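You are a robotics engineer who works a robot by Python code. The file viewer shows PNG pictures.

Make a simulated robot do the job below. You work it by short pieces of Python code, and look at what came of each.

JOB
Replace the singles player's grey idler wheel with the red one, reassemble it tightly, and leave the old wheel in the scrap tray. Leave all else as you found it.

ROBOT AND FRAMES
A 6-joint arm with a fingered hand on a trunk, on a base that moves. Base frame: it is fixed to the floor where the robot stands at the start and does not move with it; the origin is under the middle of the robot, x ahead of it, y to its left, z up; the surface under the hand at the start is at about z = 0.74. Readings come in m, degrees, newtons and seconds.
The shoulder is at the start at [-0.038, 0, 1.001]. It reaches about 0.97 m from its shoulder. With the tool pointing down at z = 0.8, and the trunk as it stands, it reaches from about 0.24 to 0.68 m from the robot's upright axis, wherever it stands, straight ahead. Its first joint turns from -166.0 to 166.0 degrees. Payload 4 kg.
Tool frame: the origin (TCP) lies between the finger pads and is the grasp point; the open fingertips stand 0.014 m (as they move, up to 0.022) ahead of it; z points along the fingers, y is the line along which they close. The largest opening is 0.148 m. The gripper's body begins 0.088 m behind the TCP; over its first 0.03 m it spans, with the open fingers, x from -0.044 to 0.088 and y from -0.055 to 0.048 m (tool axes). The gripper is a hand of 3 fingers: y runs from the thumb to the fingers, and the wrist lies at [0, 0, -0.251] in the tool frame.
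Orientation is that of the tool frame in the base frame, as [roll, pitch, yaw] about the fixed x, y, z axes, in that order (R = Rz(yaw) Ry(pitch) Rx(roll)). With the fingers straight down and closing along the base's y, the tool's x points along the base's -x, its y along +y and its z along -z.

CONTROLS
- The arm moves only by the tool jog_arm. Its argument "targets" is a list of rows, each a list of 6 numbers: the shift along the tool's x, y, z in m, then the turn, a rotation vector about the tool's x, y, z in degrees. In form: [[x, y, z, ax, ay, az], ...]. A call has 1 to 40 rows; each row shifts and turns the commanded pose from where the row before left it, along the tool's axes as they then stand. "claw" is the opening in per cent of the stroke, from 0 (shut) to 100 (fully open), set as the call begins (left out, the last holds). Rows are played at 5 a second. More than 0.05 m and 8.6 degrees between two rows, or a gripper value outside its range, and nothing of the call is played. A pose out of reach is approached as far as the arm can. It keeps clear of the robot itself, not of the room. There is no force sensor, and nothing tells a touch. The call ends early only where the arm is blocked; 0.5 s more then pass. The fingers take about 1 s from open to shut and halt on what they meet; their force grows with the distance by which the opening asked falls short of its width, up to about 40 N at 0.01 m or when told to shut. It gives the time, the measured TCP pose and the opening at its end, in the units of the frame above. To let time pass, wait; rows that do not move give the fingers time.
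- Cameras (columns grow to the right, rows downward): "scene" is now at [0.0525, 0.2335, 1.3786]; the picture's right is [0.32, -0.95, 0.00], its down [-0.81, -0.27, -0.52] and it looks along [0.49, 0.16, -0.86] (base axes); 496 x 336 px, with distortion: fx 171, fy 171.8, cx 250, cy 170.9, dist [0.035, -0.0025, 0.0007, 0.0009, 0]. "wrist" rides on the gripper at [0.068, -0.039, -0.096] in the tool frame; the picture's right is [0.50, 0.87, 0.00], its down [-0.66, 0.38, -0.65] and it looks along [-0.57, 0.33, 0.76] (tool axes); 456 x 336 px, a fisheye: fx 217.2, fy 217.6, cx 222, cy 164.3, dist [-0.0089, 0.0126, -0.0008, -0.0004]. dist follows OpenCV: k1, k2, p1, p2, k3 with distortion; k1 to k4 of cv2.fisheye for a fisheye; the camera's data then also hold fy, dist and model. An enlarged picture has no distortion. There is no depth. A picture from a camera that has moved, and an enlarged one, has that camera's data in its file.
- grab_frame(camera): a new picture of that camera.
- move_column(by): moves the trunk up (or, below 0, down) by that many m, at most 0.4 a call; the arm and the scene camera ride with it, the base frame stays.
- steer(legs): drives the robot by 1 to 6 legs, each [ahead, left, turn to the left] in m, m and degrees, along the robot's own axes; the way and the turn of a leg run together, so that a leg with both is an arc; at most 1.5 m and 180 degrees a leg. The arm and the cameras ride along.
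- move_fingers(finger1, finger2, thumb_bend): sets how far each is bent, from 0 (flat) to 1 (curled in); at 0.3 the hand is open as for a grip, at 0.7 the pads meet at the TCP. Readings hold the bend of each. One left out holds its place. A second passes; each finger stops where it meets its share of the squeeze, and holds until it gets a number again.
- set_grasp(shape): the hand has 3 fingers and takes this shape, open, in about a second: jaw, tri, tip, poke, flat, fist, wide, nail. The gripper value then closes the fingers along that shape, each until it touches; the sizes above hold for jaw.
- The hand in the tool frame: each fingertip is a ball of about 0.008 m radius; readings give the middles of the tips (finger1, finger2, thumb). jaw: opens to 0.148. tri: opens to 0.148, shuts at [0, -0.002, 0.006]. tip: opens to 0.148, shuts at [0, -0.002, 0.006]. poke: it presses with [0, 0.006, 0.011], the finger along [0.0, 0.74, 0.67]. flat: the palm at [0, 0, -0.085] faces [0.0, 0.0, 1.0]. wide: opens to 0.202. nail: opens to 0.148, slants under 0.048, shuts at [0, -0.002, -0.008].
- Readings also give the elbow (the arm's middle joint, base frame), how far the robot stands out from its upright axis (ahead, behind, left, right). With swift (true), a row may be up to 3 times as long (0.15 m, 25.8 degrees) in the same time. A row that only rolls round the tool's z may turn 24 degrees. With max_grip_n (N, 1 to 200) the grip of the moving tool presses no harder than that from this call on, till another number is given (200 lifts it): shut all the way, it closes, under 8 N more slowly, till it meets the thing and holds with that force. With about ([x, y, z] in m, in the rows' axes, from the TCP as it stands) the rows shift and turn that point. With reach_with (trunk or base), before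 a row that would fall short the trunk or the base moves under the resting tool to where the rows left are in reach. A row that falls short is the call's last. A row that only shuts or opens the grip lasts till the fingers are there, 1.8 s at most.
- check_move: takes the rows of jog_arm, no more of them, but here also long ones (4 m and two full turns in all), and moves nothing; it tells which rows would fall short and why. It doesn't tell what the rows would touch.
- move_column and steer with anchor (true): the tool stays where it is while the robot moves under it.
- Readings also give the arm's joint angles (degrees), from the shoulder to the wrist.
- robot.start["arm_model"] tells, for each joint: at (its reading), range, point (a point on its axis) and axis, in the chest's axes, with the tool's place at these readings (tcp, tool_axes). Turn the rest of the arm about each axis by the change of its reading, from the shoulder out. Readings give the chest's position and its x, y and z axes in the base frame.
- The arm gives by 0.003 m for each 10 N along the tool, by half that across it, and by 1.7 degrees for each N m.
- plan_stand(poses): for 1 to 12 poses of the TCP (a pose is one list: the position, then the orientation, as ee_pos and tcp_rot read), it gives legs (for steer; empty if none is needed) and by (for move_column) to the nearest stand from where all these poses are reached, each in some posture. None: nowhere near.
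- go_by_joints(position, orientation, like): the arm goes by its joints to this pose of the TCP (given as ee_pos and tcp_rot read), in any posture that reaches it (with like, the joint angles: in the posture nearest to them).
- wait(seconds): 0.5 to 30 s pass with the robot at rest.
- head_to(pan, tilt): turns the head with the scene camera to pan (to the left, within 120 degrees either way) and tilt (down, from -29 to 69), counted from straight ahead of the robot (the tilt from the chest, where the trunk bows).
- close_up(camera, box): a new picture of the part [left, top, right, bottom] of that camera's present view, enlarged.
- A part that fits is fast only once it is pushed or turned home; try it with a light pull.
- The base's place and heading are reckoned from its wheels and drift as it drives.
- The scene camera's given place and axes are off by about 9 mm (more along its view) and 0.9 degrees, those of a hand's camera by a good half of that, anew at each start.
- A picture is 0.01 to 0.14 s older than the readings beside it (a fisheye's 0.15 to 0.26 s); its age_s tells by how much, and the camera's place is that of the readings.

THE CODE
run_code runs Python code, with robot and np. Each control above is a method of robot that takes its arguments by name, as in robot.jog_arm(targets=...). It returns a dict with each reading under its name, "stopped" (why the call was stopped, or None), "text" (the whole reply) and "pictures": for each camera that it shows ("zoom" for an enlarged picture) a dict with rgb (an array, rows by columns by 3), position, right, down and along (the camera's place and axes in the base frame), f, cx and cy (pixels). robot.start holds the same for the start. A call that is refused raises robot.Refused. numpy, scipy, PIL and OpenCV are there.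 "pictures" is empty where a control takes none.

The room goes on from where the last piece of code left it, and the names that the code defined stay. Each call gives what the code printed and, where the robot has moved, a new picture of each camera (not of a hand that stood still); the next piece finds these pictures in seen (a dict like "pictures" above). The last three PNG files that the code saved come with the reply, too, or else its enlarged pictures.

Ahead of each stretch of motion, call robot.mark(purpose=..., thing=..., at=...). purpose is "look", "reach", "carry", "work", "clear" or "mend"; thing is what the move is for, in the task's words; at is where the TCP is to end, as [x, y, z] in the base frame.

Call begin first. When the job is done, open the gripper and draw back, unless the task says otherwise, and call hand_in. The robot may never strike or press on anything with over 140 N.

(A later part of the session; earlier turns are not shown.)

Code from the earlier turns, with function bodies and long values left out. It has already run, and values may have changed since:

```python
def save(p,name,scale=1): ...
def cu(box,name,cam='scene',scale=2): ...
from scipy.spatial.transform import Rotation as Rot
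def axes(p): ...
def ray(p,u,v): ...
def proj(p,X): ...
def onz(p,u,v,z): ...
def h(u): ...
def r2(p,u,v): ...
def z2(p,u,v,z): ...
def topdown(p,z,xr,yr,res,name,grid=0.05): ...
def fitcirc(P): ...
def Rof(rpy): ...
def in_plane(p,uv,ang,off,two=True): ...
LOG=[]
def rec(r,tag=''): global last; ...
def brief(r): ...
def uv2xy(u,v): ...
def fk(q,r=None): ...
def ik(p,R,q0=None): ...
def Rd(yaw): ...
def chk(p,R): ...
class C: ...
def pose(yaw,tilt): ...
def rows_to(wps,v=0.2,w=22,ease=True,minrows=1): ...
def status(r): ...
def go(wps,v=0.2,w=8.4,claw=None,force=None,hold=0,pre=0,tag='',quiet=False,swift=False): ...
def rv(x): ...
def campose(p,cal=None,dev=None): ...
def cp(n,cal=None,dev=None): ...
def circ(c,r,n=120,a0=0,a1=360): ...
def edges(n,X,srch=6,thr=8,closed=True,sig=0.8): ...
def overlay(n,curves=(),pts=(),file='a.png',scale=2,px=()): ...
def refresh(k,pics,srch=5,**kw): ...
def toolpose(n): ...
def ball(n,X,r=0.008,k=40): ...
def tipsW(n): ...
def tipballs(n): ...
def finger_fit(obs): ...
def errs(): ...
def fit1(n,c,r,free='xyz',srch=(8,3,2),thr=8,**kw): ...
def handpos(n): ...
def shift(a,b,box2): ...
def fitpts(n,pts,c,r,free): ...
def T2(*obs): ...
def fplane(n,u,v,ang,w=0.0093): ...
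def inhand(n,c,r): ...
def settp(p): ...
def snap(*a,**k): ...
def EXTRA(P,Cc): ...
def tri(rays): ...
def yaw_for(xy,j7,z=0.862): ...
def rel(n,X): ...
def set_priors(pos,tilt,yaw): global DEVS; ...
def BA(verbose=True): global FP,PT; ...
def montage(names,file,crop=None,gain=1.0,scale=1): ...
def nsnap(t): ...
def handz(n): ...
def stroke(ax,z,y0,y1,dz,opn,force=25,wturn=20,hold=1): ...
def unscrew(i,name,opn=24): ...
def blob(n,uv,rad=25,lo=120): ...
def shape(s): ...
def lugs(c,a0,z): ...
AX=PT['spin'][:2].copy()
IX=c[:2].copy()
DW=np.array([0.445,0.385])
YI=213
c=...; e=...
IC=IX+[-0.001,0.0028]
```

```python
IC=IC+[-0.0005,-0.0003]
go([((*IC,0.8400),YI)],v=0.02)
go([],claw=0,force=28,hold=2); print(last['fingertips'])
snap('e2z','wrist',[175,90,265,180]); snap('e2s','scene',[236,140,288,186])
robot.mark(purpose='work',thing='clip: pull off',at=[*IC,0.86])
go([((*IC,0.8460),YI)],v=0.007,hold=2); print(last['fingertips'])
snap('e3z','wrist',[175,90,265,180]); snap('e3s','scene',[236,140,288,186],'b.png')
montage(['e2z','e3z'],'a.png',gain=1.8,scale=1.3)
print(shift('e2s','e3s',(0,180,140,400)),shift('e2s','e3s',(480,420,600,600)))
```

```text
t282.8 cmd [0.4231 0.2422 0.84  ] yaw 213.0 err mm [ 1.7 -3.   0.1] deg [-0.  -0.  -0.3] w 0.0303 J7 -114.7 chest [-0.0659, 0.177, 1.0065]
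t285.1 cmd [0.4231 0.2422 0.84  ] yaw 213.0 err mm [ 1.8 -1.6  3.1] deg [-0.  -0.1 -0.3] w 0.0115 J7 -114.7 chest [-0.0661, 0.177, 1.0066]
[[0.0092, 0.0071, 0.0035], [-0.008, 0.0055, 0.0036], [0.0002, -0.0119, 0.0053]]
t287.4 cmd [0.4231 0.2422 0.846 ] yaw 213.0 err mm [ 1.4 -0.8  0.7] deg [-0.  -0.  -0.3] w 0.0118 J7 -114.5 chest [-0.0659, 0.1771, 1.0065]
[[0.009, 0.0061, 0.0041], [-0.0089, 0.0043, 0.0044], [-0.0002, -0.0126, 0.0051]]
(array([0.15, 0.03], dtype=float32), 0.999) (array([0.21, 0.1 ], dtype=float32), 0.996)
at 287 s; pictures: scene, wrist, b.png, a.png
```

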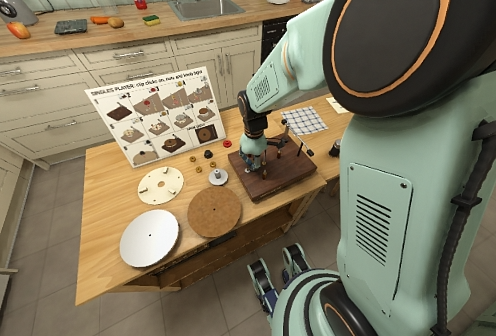

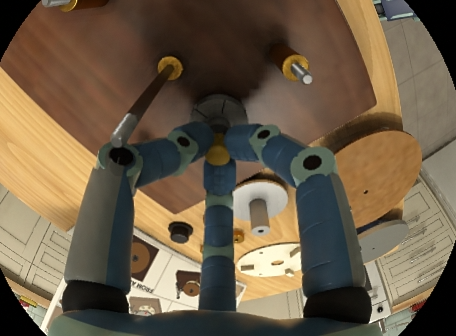

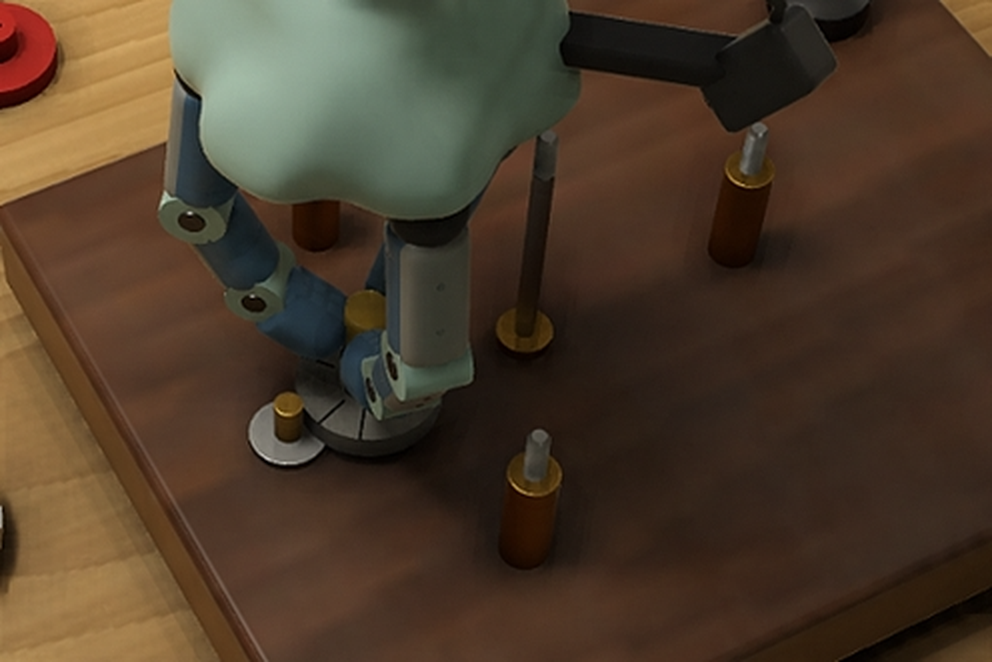

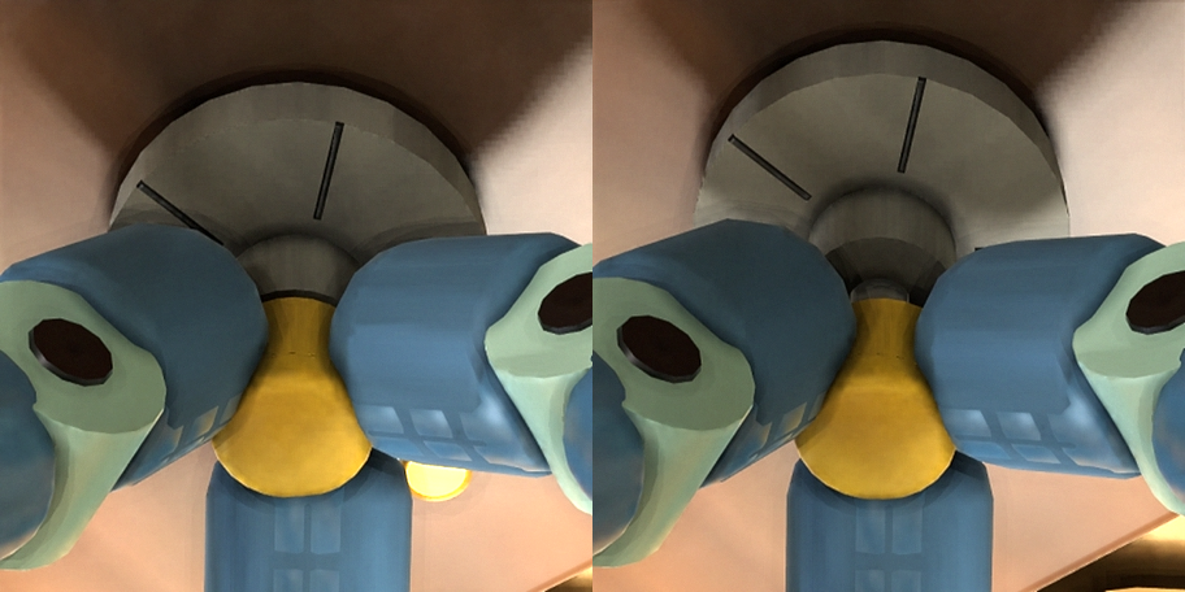

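```python
CP=np.array([0.365,0.125]); PLZ=0.806
robot.mark(purpose='carry',thing='clip',at=[*CP,0.82])
go([((*IC,0.862),YI),((*IC,0.905),YI),((0.41,0.215,0.92),YI),((0.37,0.135,0.91),YI),((*CP,0.85),YI),((*CP,0.829),YI)],v=[0.04,0.12,0.15,0.2,0.15,0.07],hold=3)
snap('e4z','wrist',[175,90,265,180],'a.png'); snap('e4s','scene',[240,145,300,195],'b.png'); snap('e4p','scene',[243,155,263,175],'c.png'); print(last['fingertips'])
```

```text
t290.8 cmd [0.365 0.125 0.829] yaw 213.0 err mm [ 1.1 -0.5 -0.1] deg [-0.  -0.  -0.3] w 0.0115 J7 -134.9 chest [-0.0659, 0.177, 1.0065]
[[0.0097, 0.0053, 0.0041], [-0.0089, 0.0043, 0.0044], [-0.0002, -0.0126, 0.0051]]
at 291 s; pictures: scene, wrist, a.png, b.png, c.png
```

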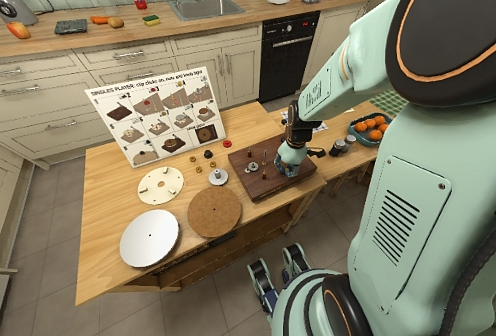

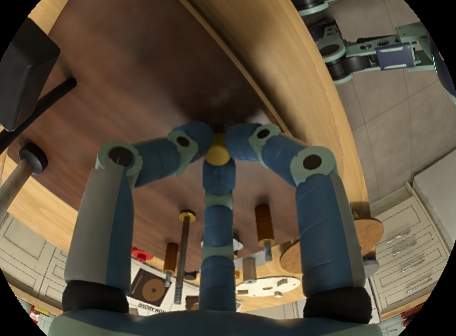

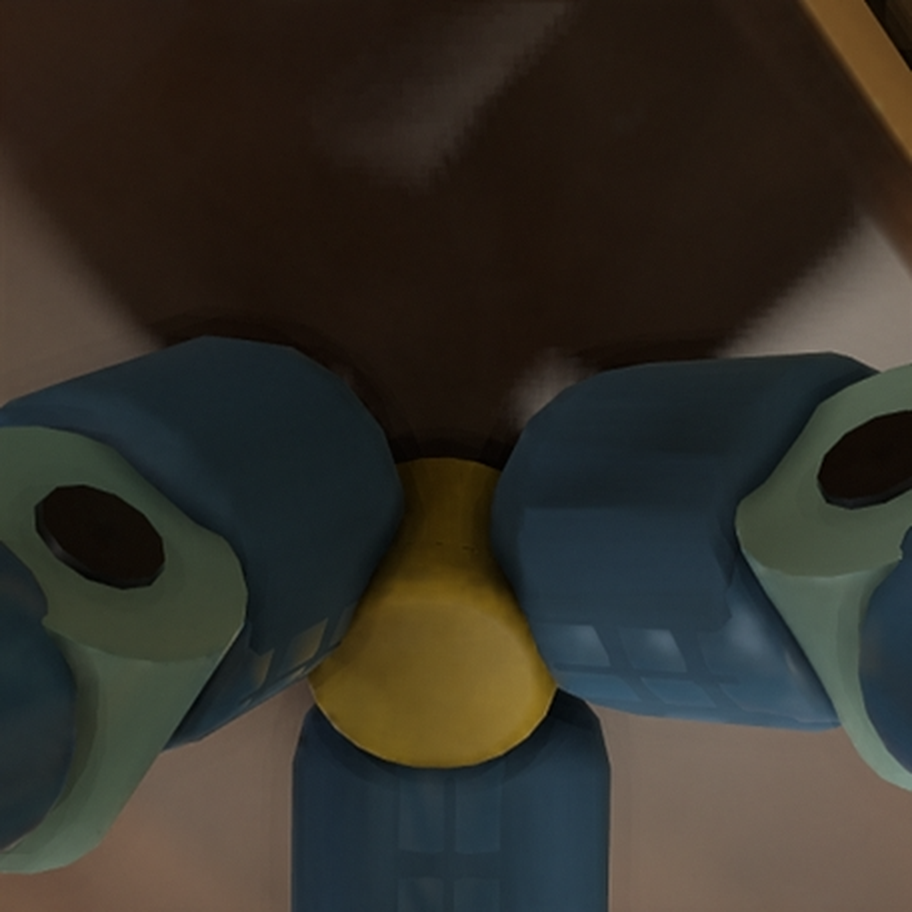

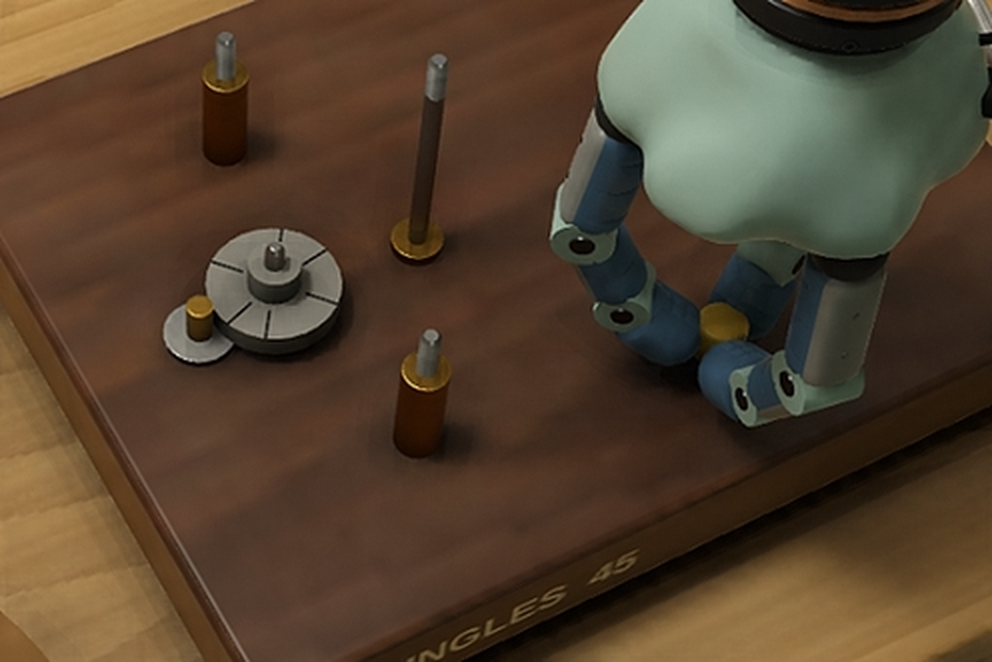

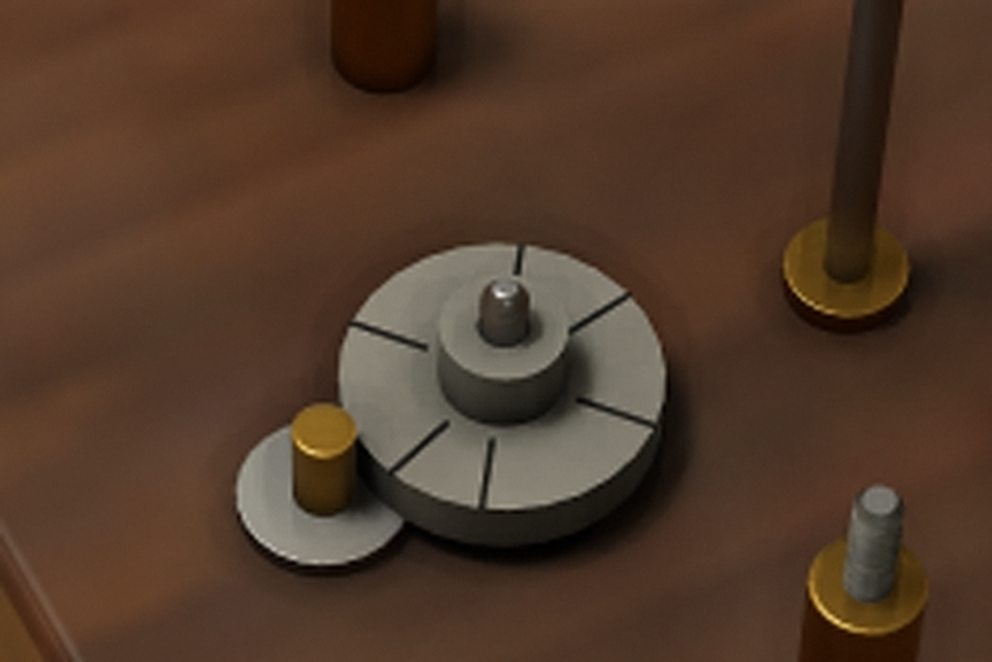

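```python
o,d=r2(cp('e4p'),505,289); t=np.linalg.lstsq(d[:2,None],IX-o[:2],rcond=None)[0][0]; print('pin top',o+t*d)
go([((*CP,0.8190),YI)],v=0.02,hold=2)
snap('e5z','wrist',[175,90,265,180])
robot.mark(purpose='clear',thing='clip',at=[*CP,0.86])
go([],claw=19,hold=3)
snap('e6z','wrist',[175,90,265,180]); snap('e6s','scene',[270,150,310,185],'b.png'); montage(['e5z','e6z'],'a.png',gain=1.8,scale=1.2)
```

```text
pin top [0.4245 0.2395 0.835 ]
t291.9 cmd [0.365 0.125 0.819] yaw 213.0 err mm [ 1.4 -0.8  1.1] deg [-0.  -0.  -0.3] w 0.0115 J7 -135.1 chest [-0.0659, 0.1771, 1.0065]
t293.3 cmd [0.365 0.125 0.819] yaw 213.0 err mm [ 1.4 -0.9  1.2] deg [-0.  -0.  -0.3] w 0.0289 J7 -135.1 chest [-0.0659, 0.1771, 1.0065]
at 293 s; pictures: scene, wrist, b.png, a.png
```

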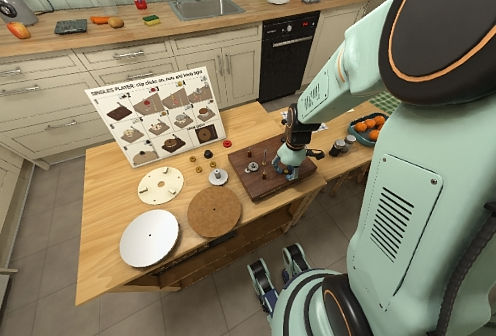

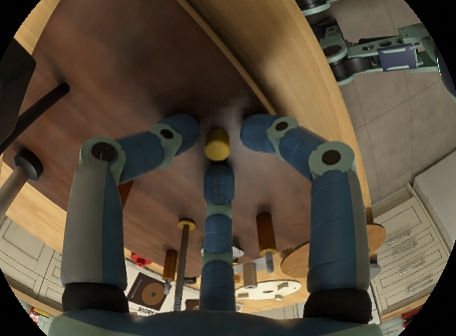

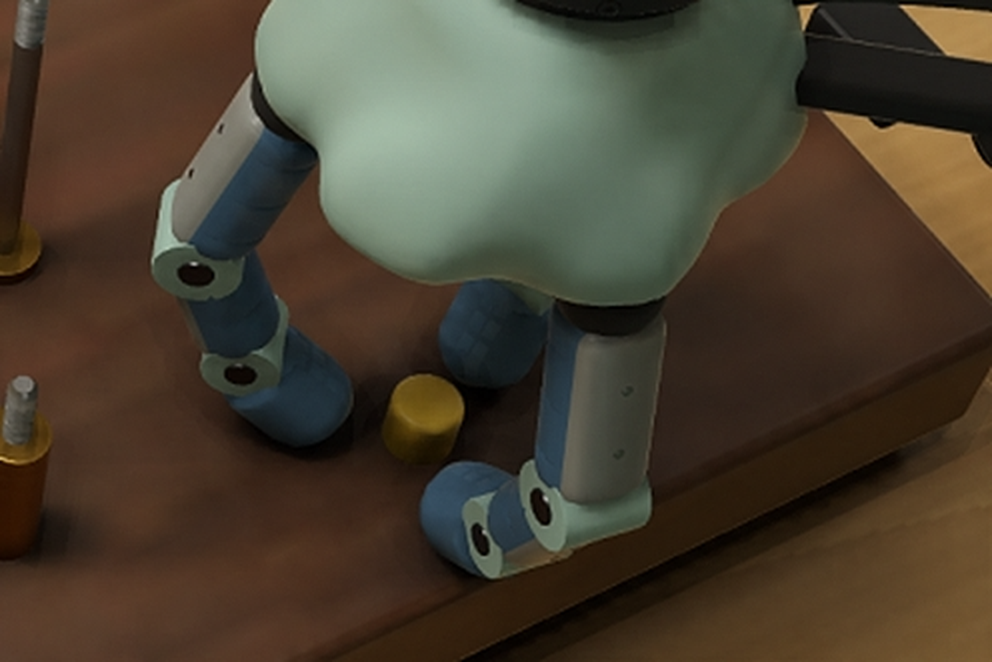

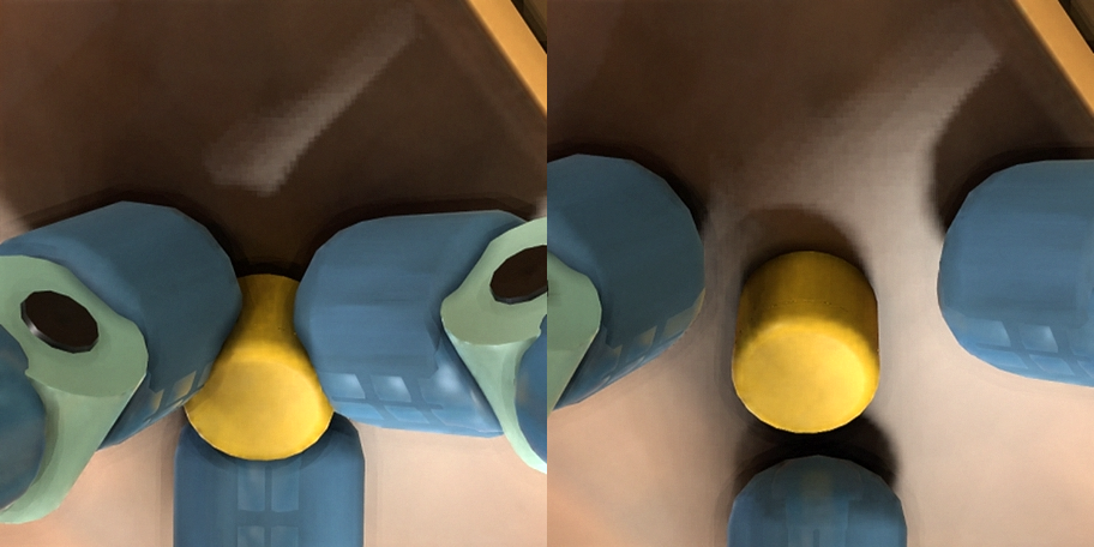

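```python
go([((*CP,0.86),YI)],v=0.12,quiet=True)
robot.mark(purpose='reach',thing='grey idler wheel',at=[*IX,0.831])
IC=IX+[-0.001,0.002]
go([((0.37,0.135,0.91),YI),((0.41,0.22,0.92),YI),((*IC,0.905),YI),((*IC,0.865),YI),((*IC,0.848),YI)],v=[0.15,0.2,0.14,0.1,0.05],claw=20,hold=3)
snap('f0z','wrist',[175,85,265,175],'a.png'); print(inhand('f0z',[*IX,0.8172],0.0205))
```

```text
t297.0 cmd [0.4236 0.2417 0.848 ] yaw 213.0 err mm [ 2.1 -2.1  0.2] deg [-0.  -0.  -0.3] w 0.0304 J7 -114.7 chest [-0.0658, 0.1771, 1.0065]
(array([ -0.2,  -0.3, -29.9]), 0.23, 64)
at 297 s; pictures: scene, wrist, a.png
```

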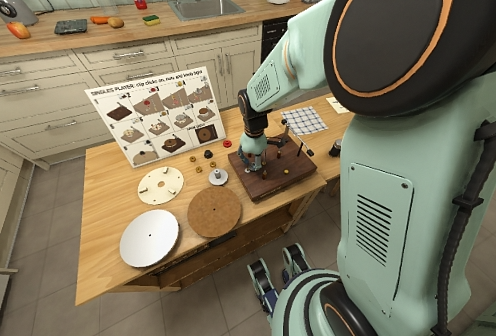

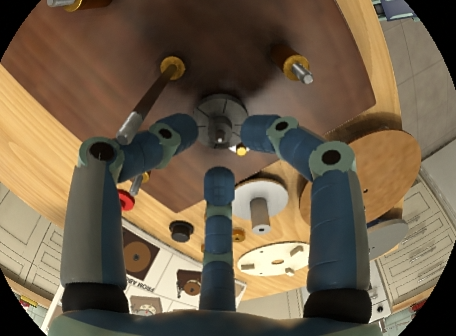

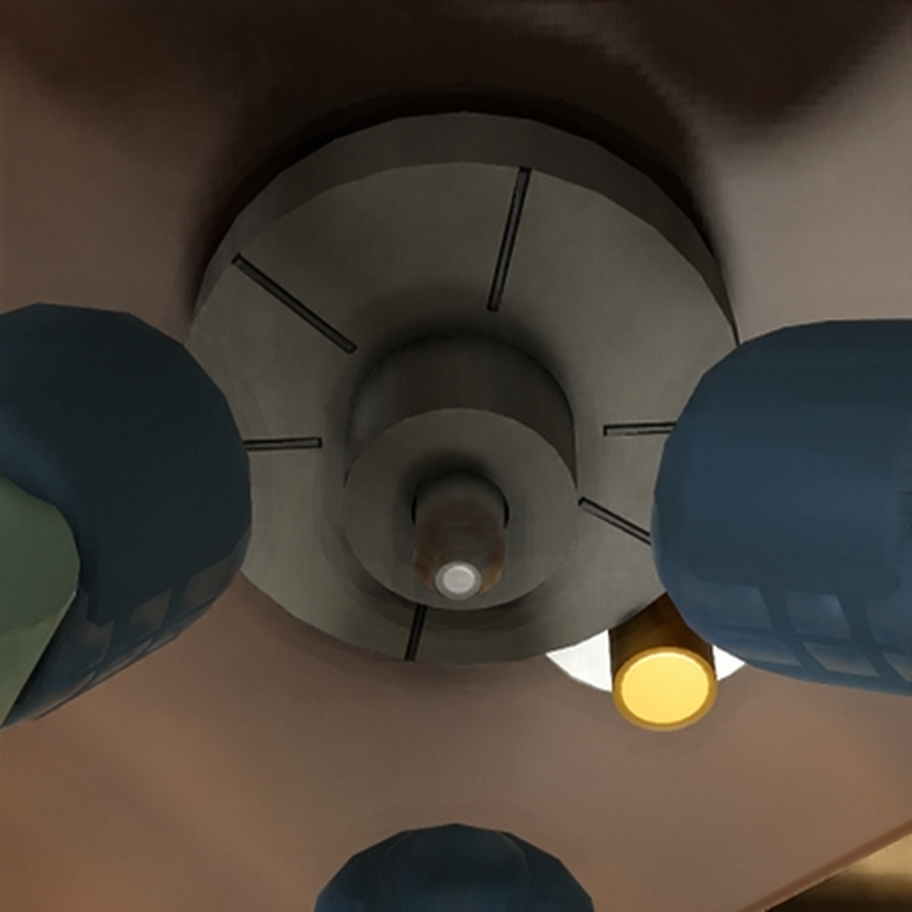

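```python
go([((*IC,0.8305),YI)],v=0.035)
go([],claw=0,force=12,hold=2); print(last['fingertips'])
snap('f1z','wrist',[175,90,265,180])
OW=np.array([0.625,0.228])
robot.mark(purpose='carry',thing='grey idler wheel',at=[*OW,0.782])
go([((*IC,0.842),YI),((*IC,0.866),YI)],v=[0.025,0.05],hold=2); print(last['fingertips'])
snap('f2z','wrist',[175,90,265,180]); snap('f2s','scene',[238,143,272,176],'b.png'); montage(['f1z','f2z'],'a.png',gain=1.8,scale=1.3)
print(inhand('f1z',[*IX,0.8172],0.0205),inhand('f2z',[*IX,0.8525],0.0205))
```

```text
t297.9 cmd [0.4236 0.2417 0.8305] yaw 213.0 err mm [ 0.9 -1.6 -0.1] deg [-0.1  0.1 -0.3] w 0.0304 J7 -114.7 chest [-0.0658, 0.1771, 1.0065]
t299.1 cmd [0.4236 0.2417 0.8305] yaw 213.0 err mm [ 1.6 -1.8  1. ] deg [-0.  -0.  -0.3] w 0.0186 J7 -114.7 chest [-0.066, 0.1771, 1.0065]
[[0.0186, 0.0096, 0.0064], [-0.0176, 0.01, 0.0058], [-0.0005, -0.0126, 0.0045]]
t301.2 cmd [0.4236 0.2417 0.866 ] yaw 213.0 err mm [ 2.5 -1.9 -0.4] deg [-0.  -0.  -0.3] w 0.0 J7 -114.8 chest [-0.0659, 0.1771, 1.0065]
[[0.008, 0.0052, 0.0071], [-0.0068, 0.004, 0.0072], [-0.0001, -0.0063, 0.0065]]
(array([ -1. ,   0.2, -12.4]), 0.27, 36) (array([ -1. ,  -0. , -12.5]), 0.36, 15)
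at 301 s; pictures: scene, wrist, b.png, a.png
```

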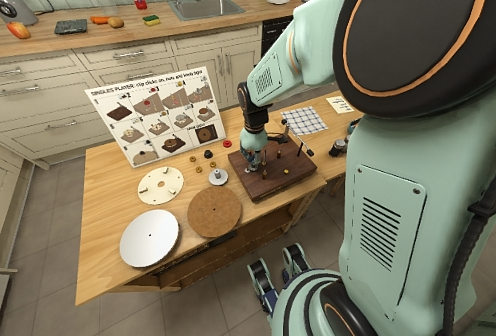

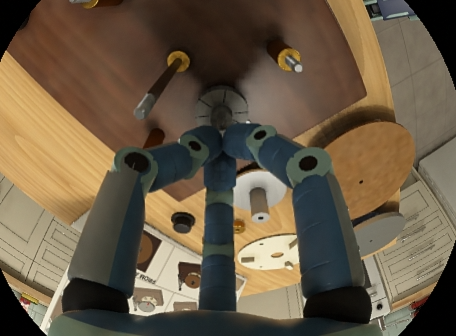

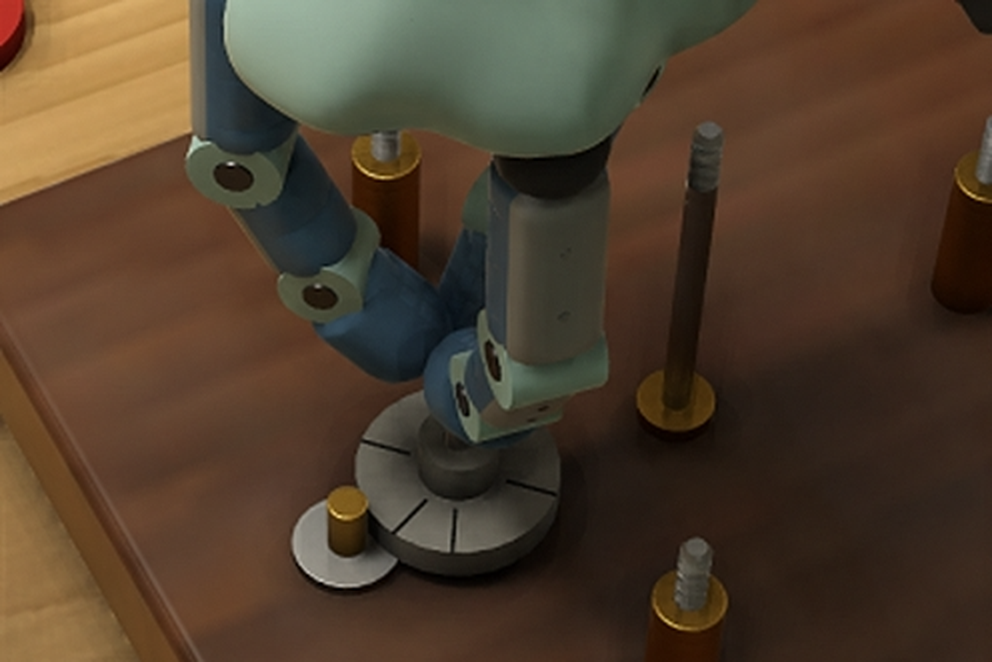

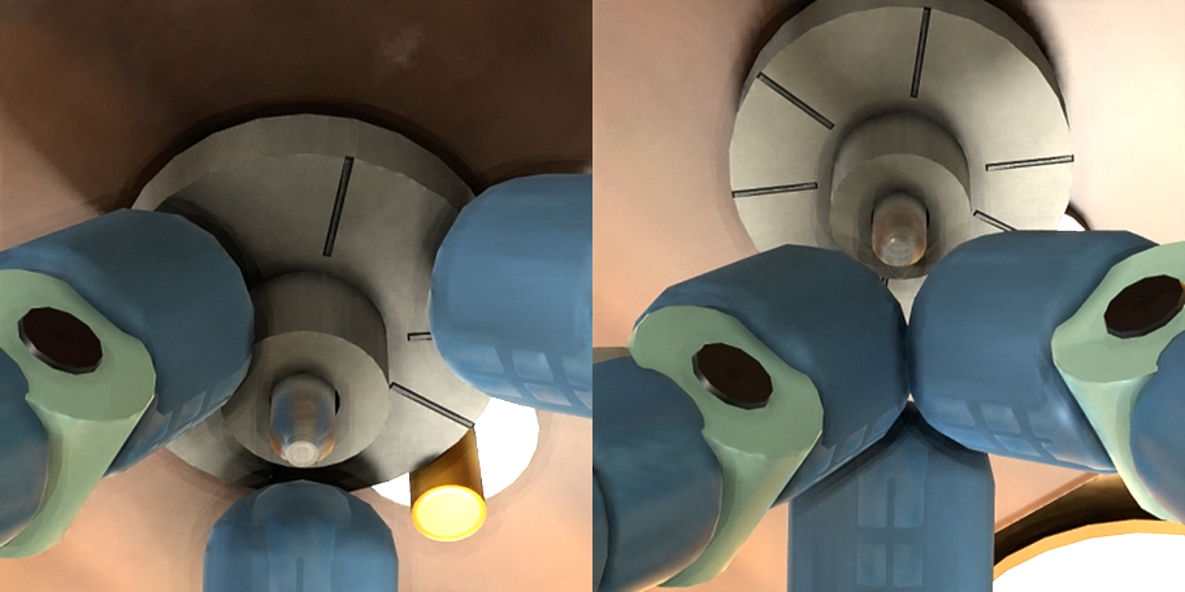

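```python
robot.mark(purpose='mend',thing='grey idler wheel: grip its hub again',at=[*IX,0.832])
IC=IX+[-0.0015,0.002]
go([((*IC,0.850),YI),((*IC,0.8322),YI)],v=[0.06,0.035],claw=15,pre=1,hold=1); print(last['fingertips'])
go([],claw=0,force=9,hold=2); print(last['fingertips'])
snap('f1z','wrist',[175,90,265,180],'a.png'); print(inhand('f1z',[*IX,0.8172],0.0205))
snap('f1s','scene',[238,148,268,176],'b.png')
```

```text
t303.5 cmd [0.4231 0.2417 0.8322] yaw 213.0 err mm [-0.1 -1.5 -0.2] deg [-0.  -0.  -0.3] w 0.0223 J7 -114.8 chest [-0.0659, 0.177, 1.0065]
[[0.0156, 0.0084, 0.0064], [-0.0159, 0.0098, 0.0056], [0.0, -0.0196, 0.0062]]
t304.5 cmd [0.4231 0.2417 0.8322] yaw 213.0 err mm [ 0.4 -1.2 -0.4] deg [-0.  -0.  -0.3] w 0.0116 J7 -114.8 chest [-0.0658, 0.1771, 1.0065]
[[0.0112, 0.0072, 0.0046], [-0.0111, 0.0064, 0.0052], [0.0002, -0.0132, 0.0056]]
(array([  0.2,   0.4, -12.9]), 0.33, 22)
at 305 s; pictures: scene, wrist, a.png, b.png
```

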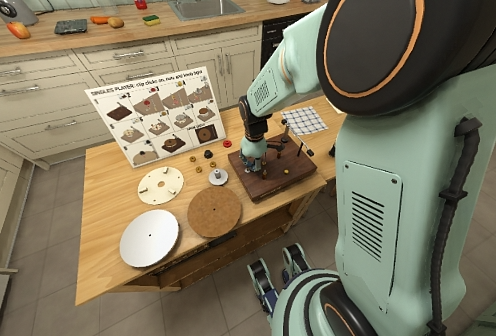

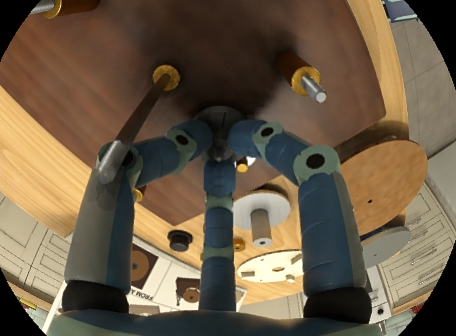

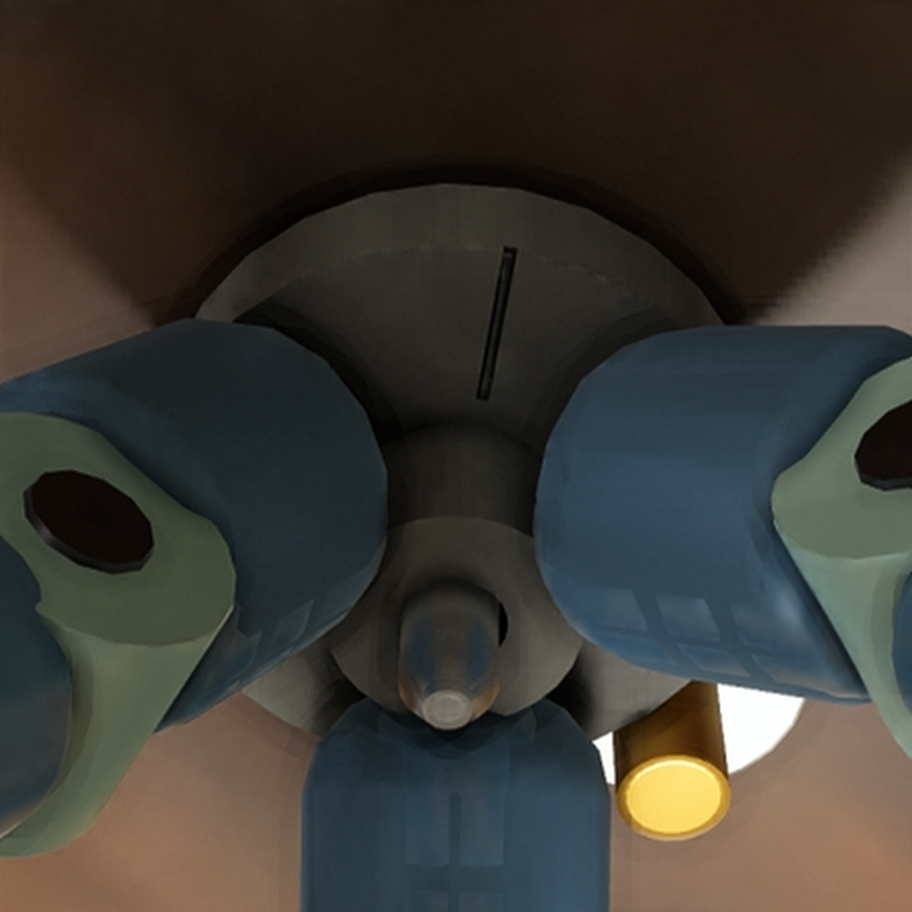

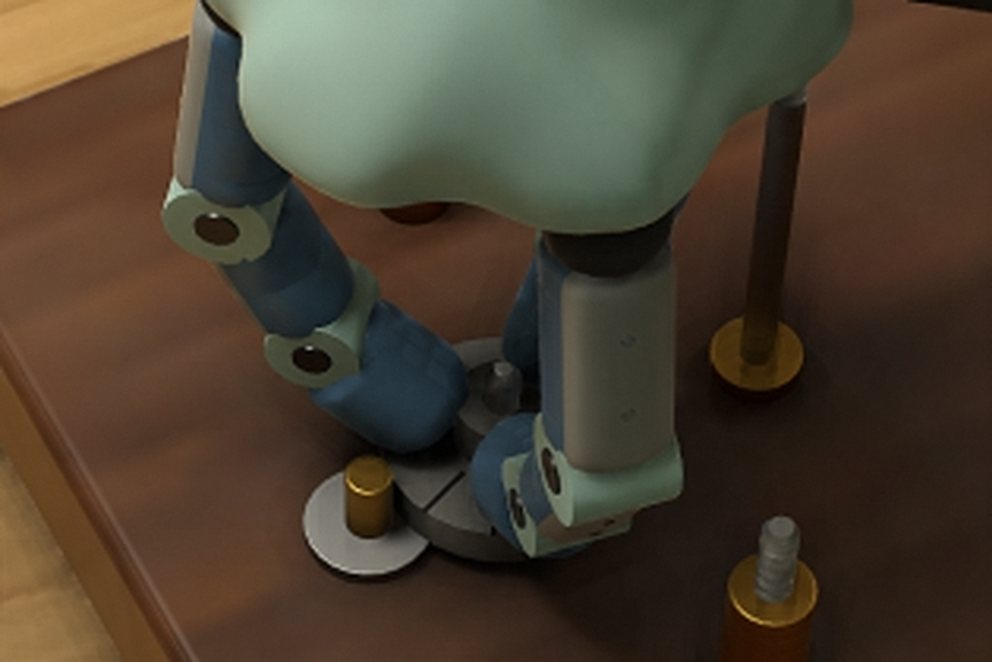

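```python
robot.mark(purpose='carry',thing='grey idler wheel',at=[*OW,0.783])
go([((*IC,0.840),YI),((*IC,0.866),YI)],v=[0.025,0.05],hold=2); print(last['fingertips'])
snap('f2z','wrist',[175,90,265,180],'a.png'); snap('f2s','scene',[238,143,272,176],'b.png')
print(inhand('f2z',[*IX,0.8515],0.0205))
```

```text
t306.0 cmd [0.4231 0.2417 0.866 ] yaw 213.0 err mm [ 2.5 -1.6  1.3] deg [-0.  -0.  -0.3] w 0.0111 J7 -114.8 chest [-0.0658, 0.1771, 1.0065]
[[0.0112, 0.0072, 0.0046], [-0.0111, 0.0064, 0.0052], [0.0002, -0.0132, 0.0056]]
(array([  1. ,   2.6, -17.6]), 0.43, 30)
at 306 s; pictures: scene, wrist, a.png, b.png
```

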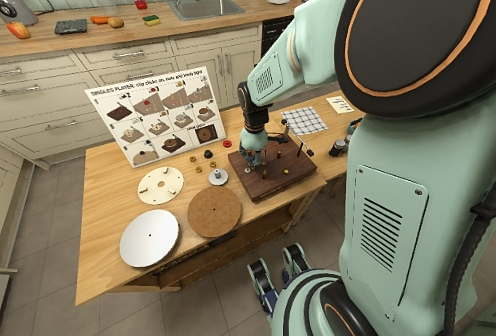

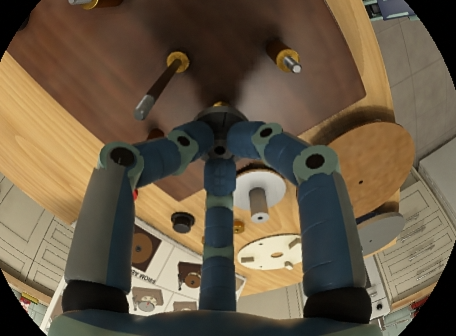

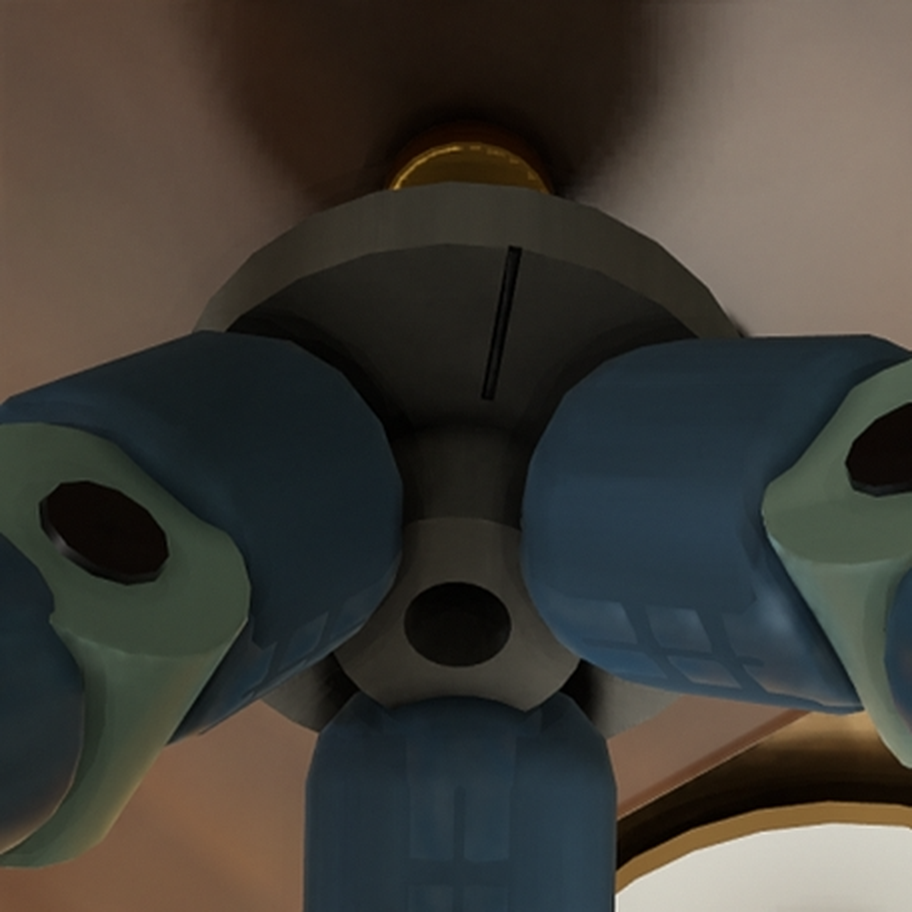

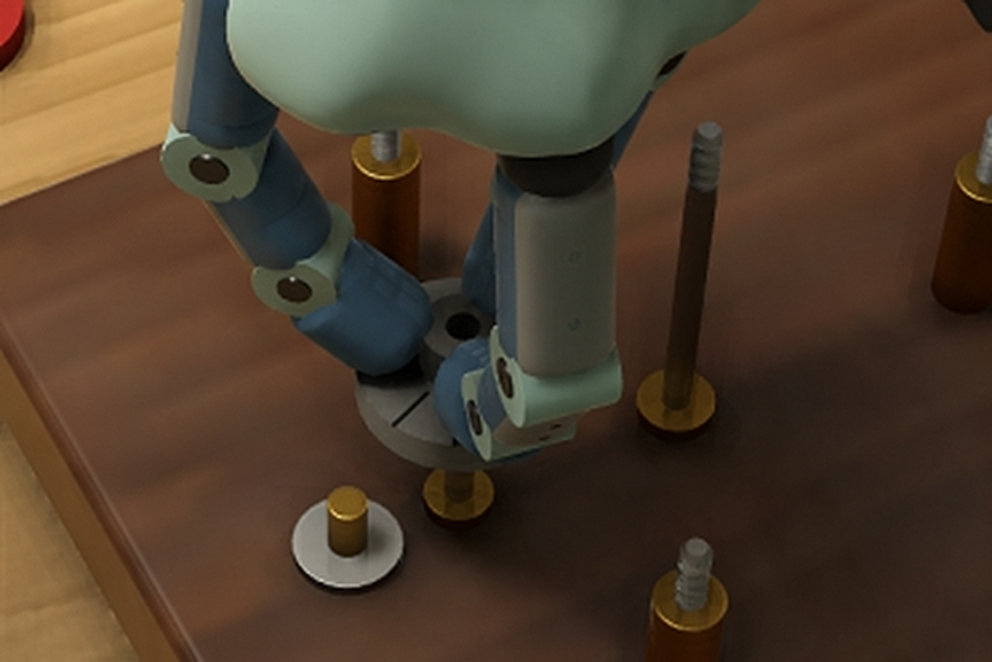

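```python
go([((*IC,0.915),YI),((0.45,0.242,0.925),YI),((0.58,0.232,0.905),YI),((*OW,0.86),YI),((*OW,0.795),YI),((*OW,0.7825),YI)],v=[0.12,0.14,0.22,0.18,0.13,0.03],hold=2)
snap('f3z','wrist',[175,90,265,180])
robot.mark(purpose='clear',thing='grey idler wheel',at=[*OW,0.815])
go([],claw=15,hold=3)
snap('f4z','wrist',[175,90,265,180]); montage(['f3z','f4z'],'a.png',gain=1.5,scale=1.2)
RED=PT['red'][:2].copy()
go([((*OW,0.812),YI)],v=0.08,quiet=True)
robot.mark(purpose='reach',thing='red idler wheel',at=[*RED,0.7835])
go([((0.622,0.29,0.815),YI),((*RED,0.803),YI)],v=[0.15,0.07],hold=3)
snap('g0z','wrist',[175,85,265,175],'b.png'); snap('g0s','scene',[205,115,255,160],'c.png'); print(inhand('g0z',[*RED,0.769],0.0205))
```

```text
t309.8 cmd [0.625  0.228  0.7825] yaw 213.0 err mm [ 2.5 -3.3  0.6] deg [-0.1 -0.1 -0.3] w 0.011 J7 -118.8 chest [-0.0661, 0.177, 1.0065]
t311.3 cmd [0.625  0.228  0.7825] yaw 213.0 err mm [ 2.5 -3.4  0.4] deg [-0.  -0.  -0.3] w 0.0227 J7 -118.9 chest [-0.0661, 0.177, 1.0065]
t313.8 cmd [0.6231 0.3104 0.803 ] yaw 213.0 err mm [ 1.8 -0.2 -0.7] deg [-0.  -0.  -0.3] w 0.0231 J7 -110.9 chest [-0.0659, 0.1771, 1.0065]
(array([-22. , -20.9,  13.1]), 0.14, 9)
at 314 s; pictures: scene, wrist, a.png, b.png, c.png
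```

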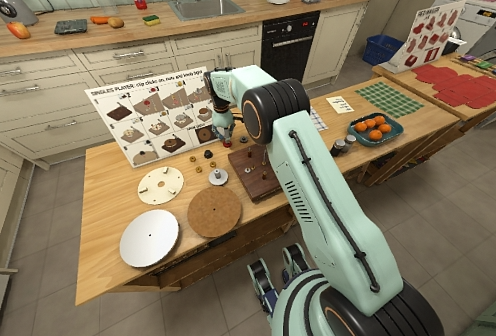

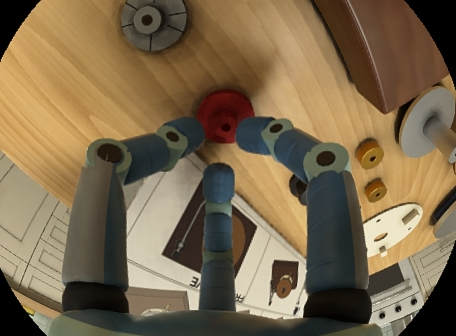

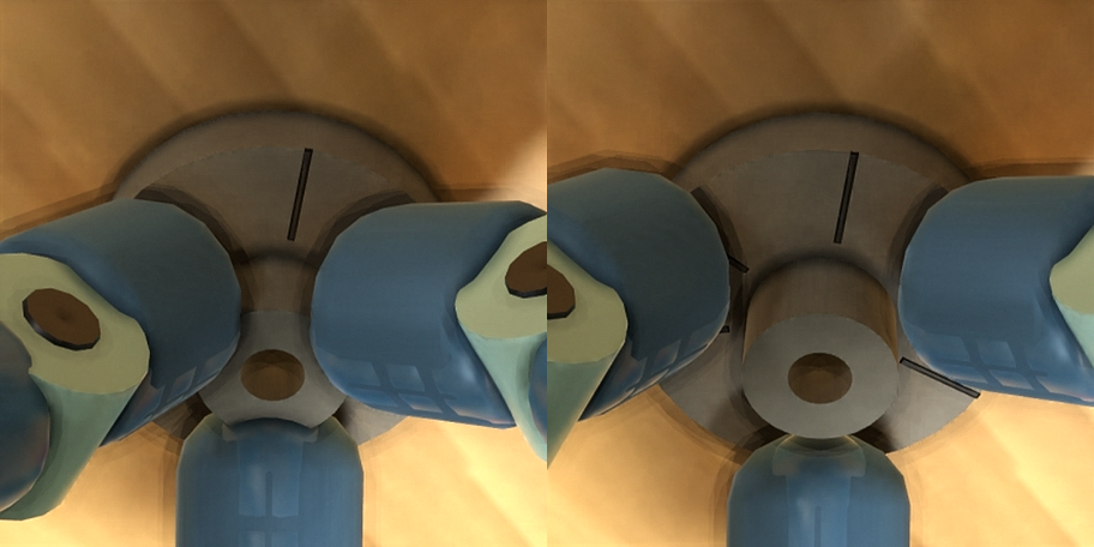

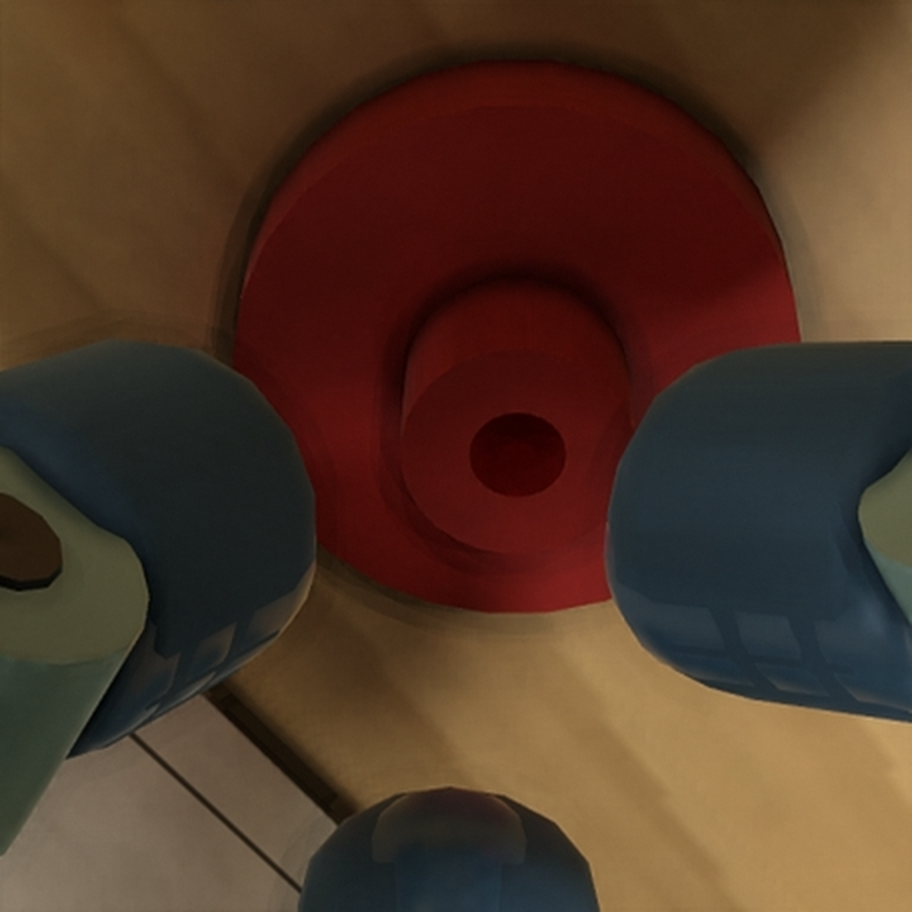

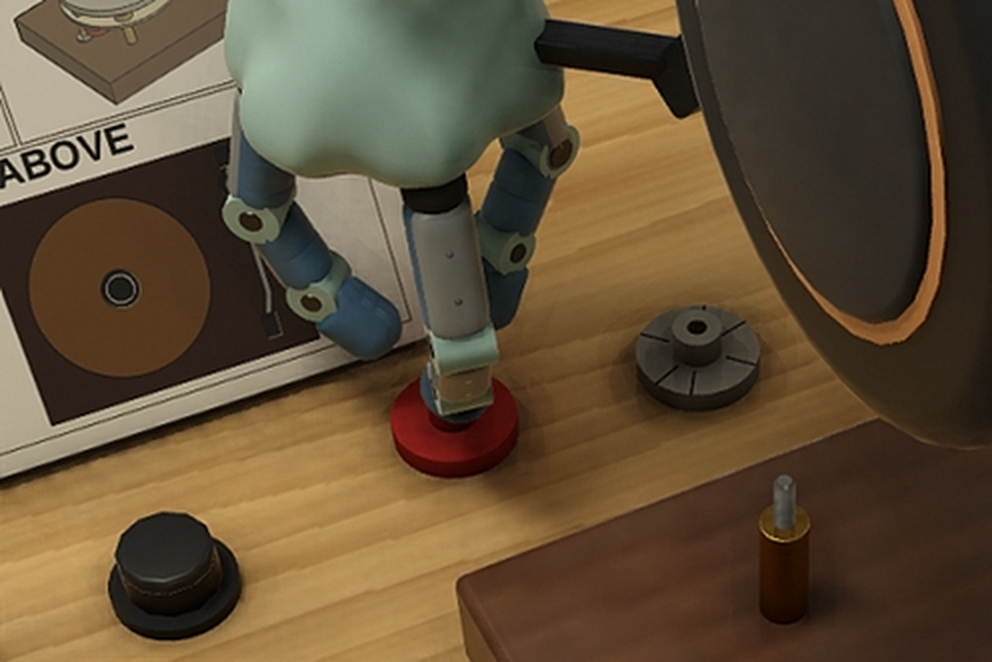

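```python
def off_at(n,u,v,dz):
    """base-frame offset (mm) from the TCP of the point seen at (u,v), lying dz below the TCP"""
    p,R=toolpose(n); X=z2(cp(n),u,v,p[2]-dz); return ((X-p)*1e3).round(2)
print(off_at('g0z',518,455,0.0237), off_at('f4z',(820-547)/1.2*2,377/1.2*2,0.0032))
c,e=fitpts('g0z',[(234,355),(300,555),(400,597),(520,613),(605,602),(800,340),(510,106),(350,155),(680,155)],[*RED,0.769],0.0205,'xyz'); print(rel('g0z',c),e)
d=off_at('g0z',518,455,0.0237)[:2]/1e3
RC=RED+d+[0,0.0007]
go([((*RC,0.790),YI),((*RC,0.7833),YI)],v=[0.04,0.025],hold=2)
snap('g1z','wrist',[175,90,265,180],'a.png')
```

```text
[ -4.76  -0.52 -23.7 ] [ 0.54  1.09 -3.2 ]
[ -4.7  -1.2 -32.1] [-0.61  1.17 -0.17 -0.51 -0.17  0.21  0.09 -0.12  0.01]
t315.1 cmd [0.6183 0.3106 0.7833] yaw 213.0 err mm [ 1.8 -0.2 -0.8] deg [-0.  -0.  -0.3] w 0.0231 J7 -110.8 chest [-0.0659, 0.177, 1.0065]
at 315 s; pictures: scene, wrist, a.png
```

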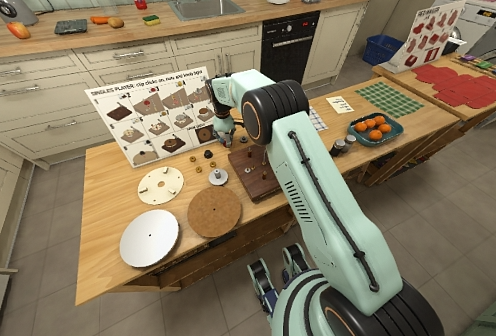

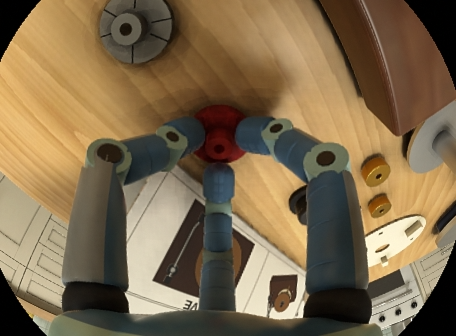

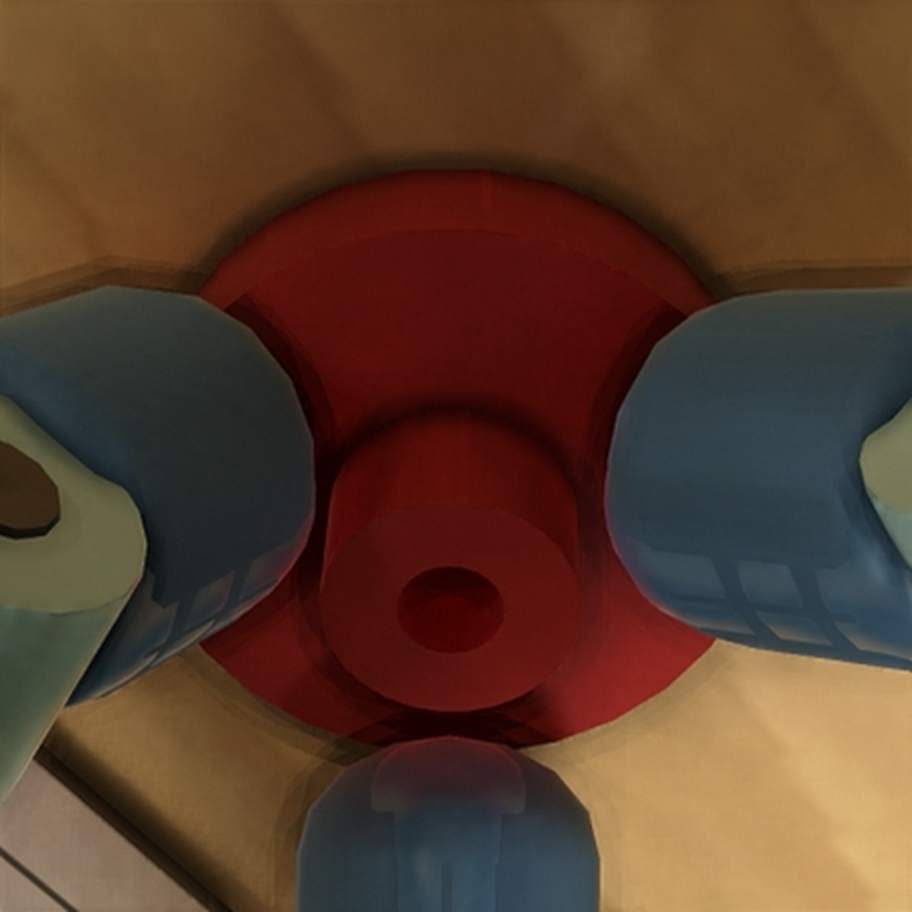

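```python
go([((*RC,0.7828),YI)],v=0.02,quiet=True)
go([],claw=0,force=9,hold=3); print(last['fingertips'])
snap('g2z','wrist',[175,90,265,180])
tp=np.array(last['fingertips']); ok=np.all(np.hypot(tp[:,0],tp[:,1])<0.0155); print(ok)
if ok:
    robot.mark(purpose='carry',thing='red idler wheel',at=[*IX,0.832])
    go([((*RC,0.791),YI),((0.612,0.308,0.82),YI)],v=[0.03,0.08],hold=2); print(last['fingertips'])
    snap('g3z','wrist',[175,90,265,180],'b.png'); montage(['g2z','g3z','f2z'],'a.png',gain=1.6)
```

```text
t317.0 cmd [0.6183 0.3106 0.7828] yaw 213.0 err mm [ 1.8 -0.2 -0.1] deg [-0.  -0.  -0.3] w 0.0118 J7 -110.8 chest [-0.0659, 0.1771, 1.0065]
[[0.0119, 0.0072, 0.0051], [-0.0115, 0.0055, 0.0052], [0.0004, -0.0122, 0.0053]]
True
t318.3 cmd [0.612 0.308 0.82 ] yaw 213.0 err mm [ 1.8 -0.8  0.7] deg [-0.  -0.  -0.3] w 0.012 J7 -110.9 chest [-0.0658, 0.1771, 1.0065]
[[0.0119, 0.0072, 0.0051], [-0.0115, 0.0055, 0.0052], [0.0004, -0.0122, 0.0053]]
at 318 s; pictures: scene, wrist, b.png, a.png
```

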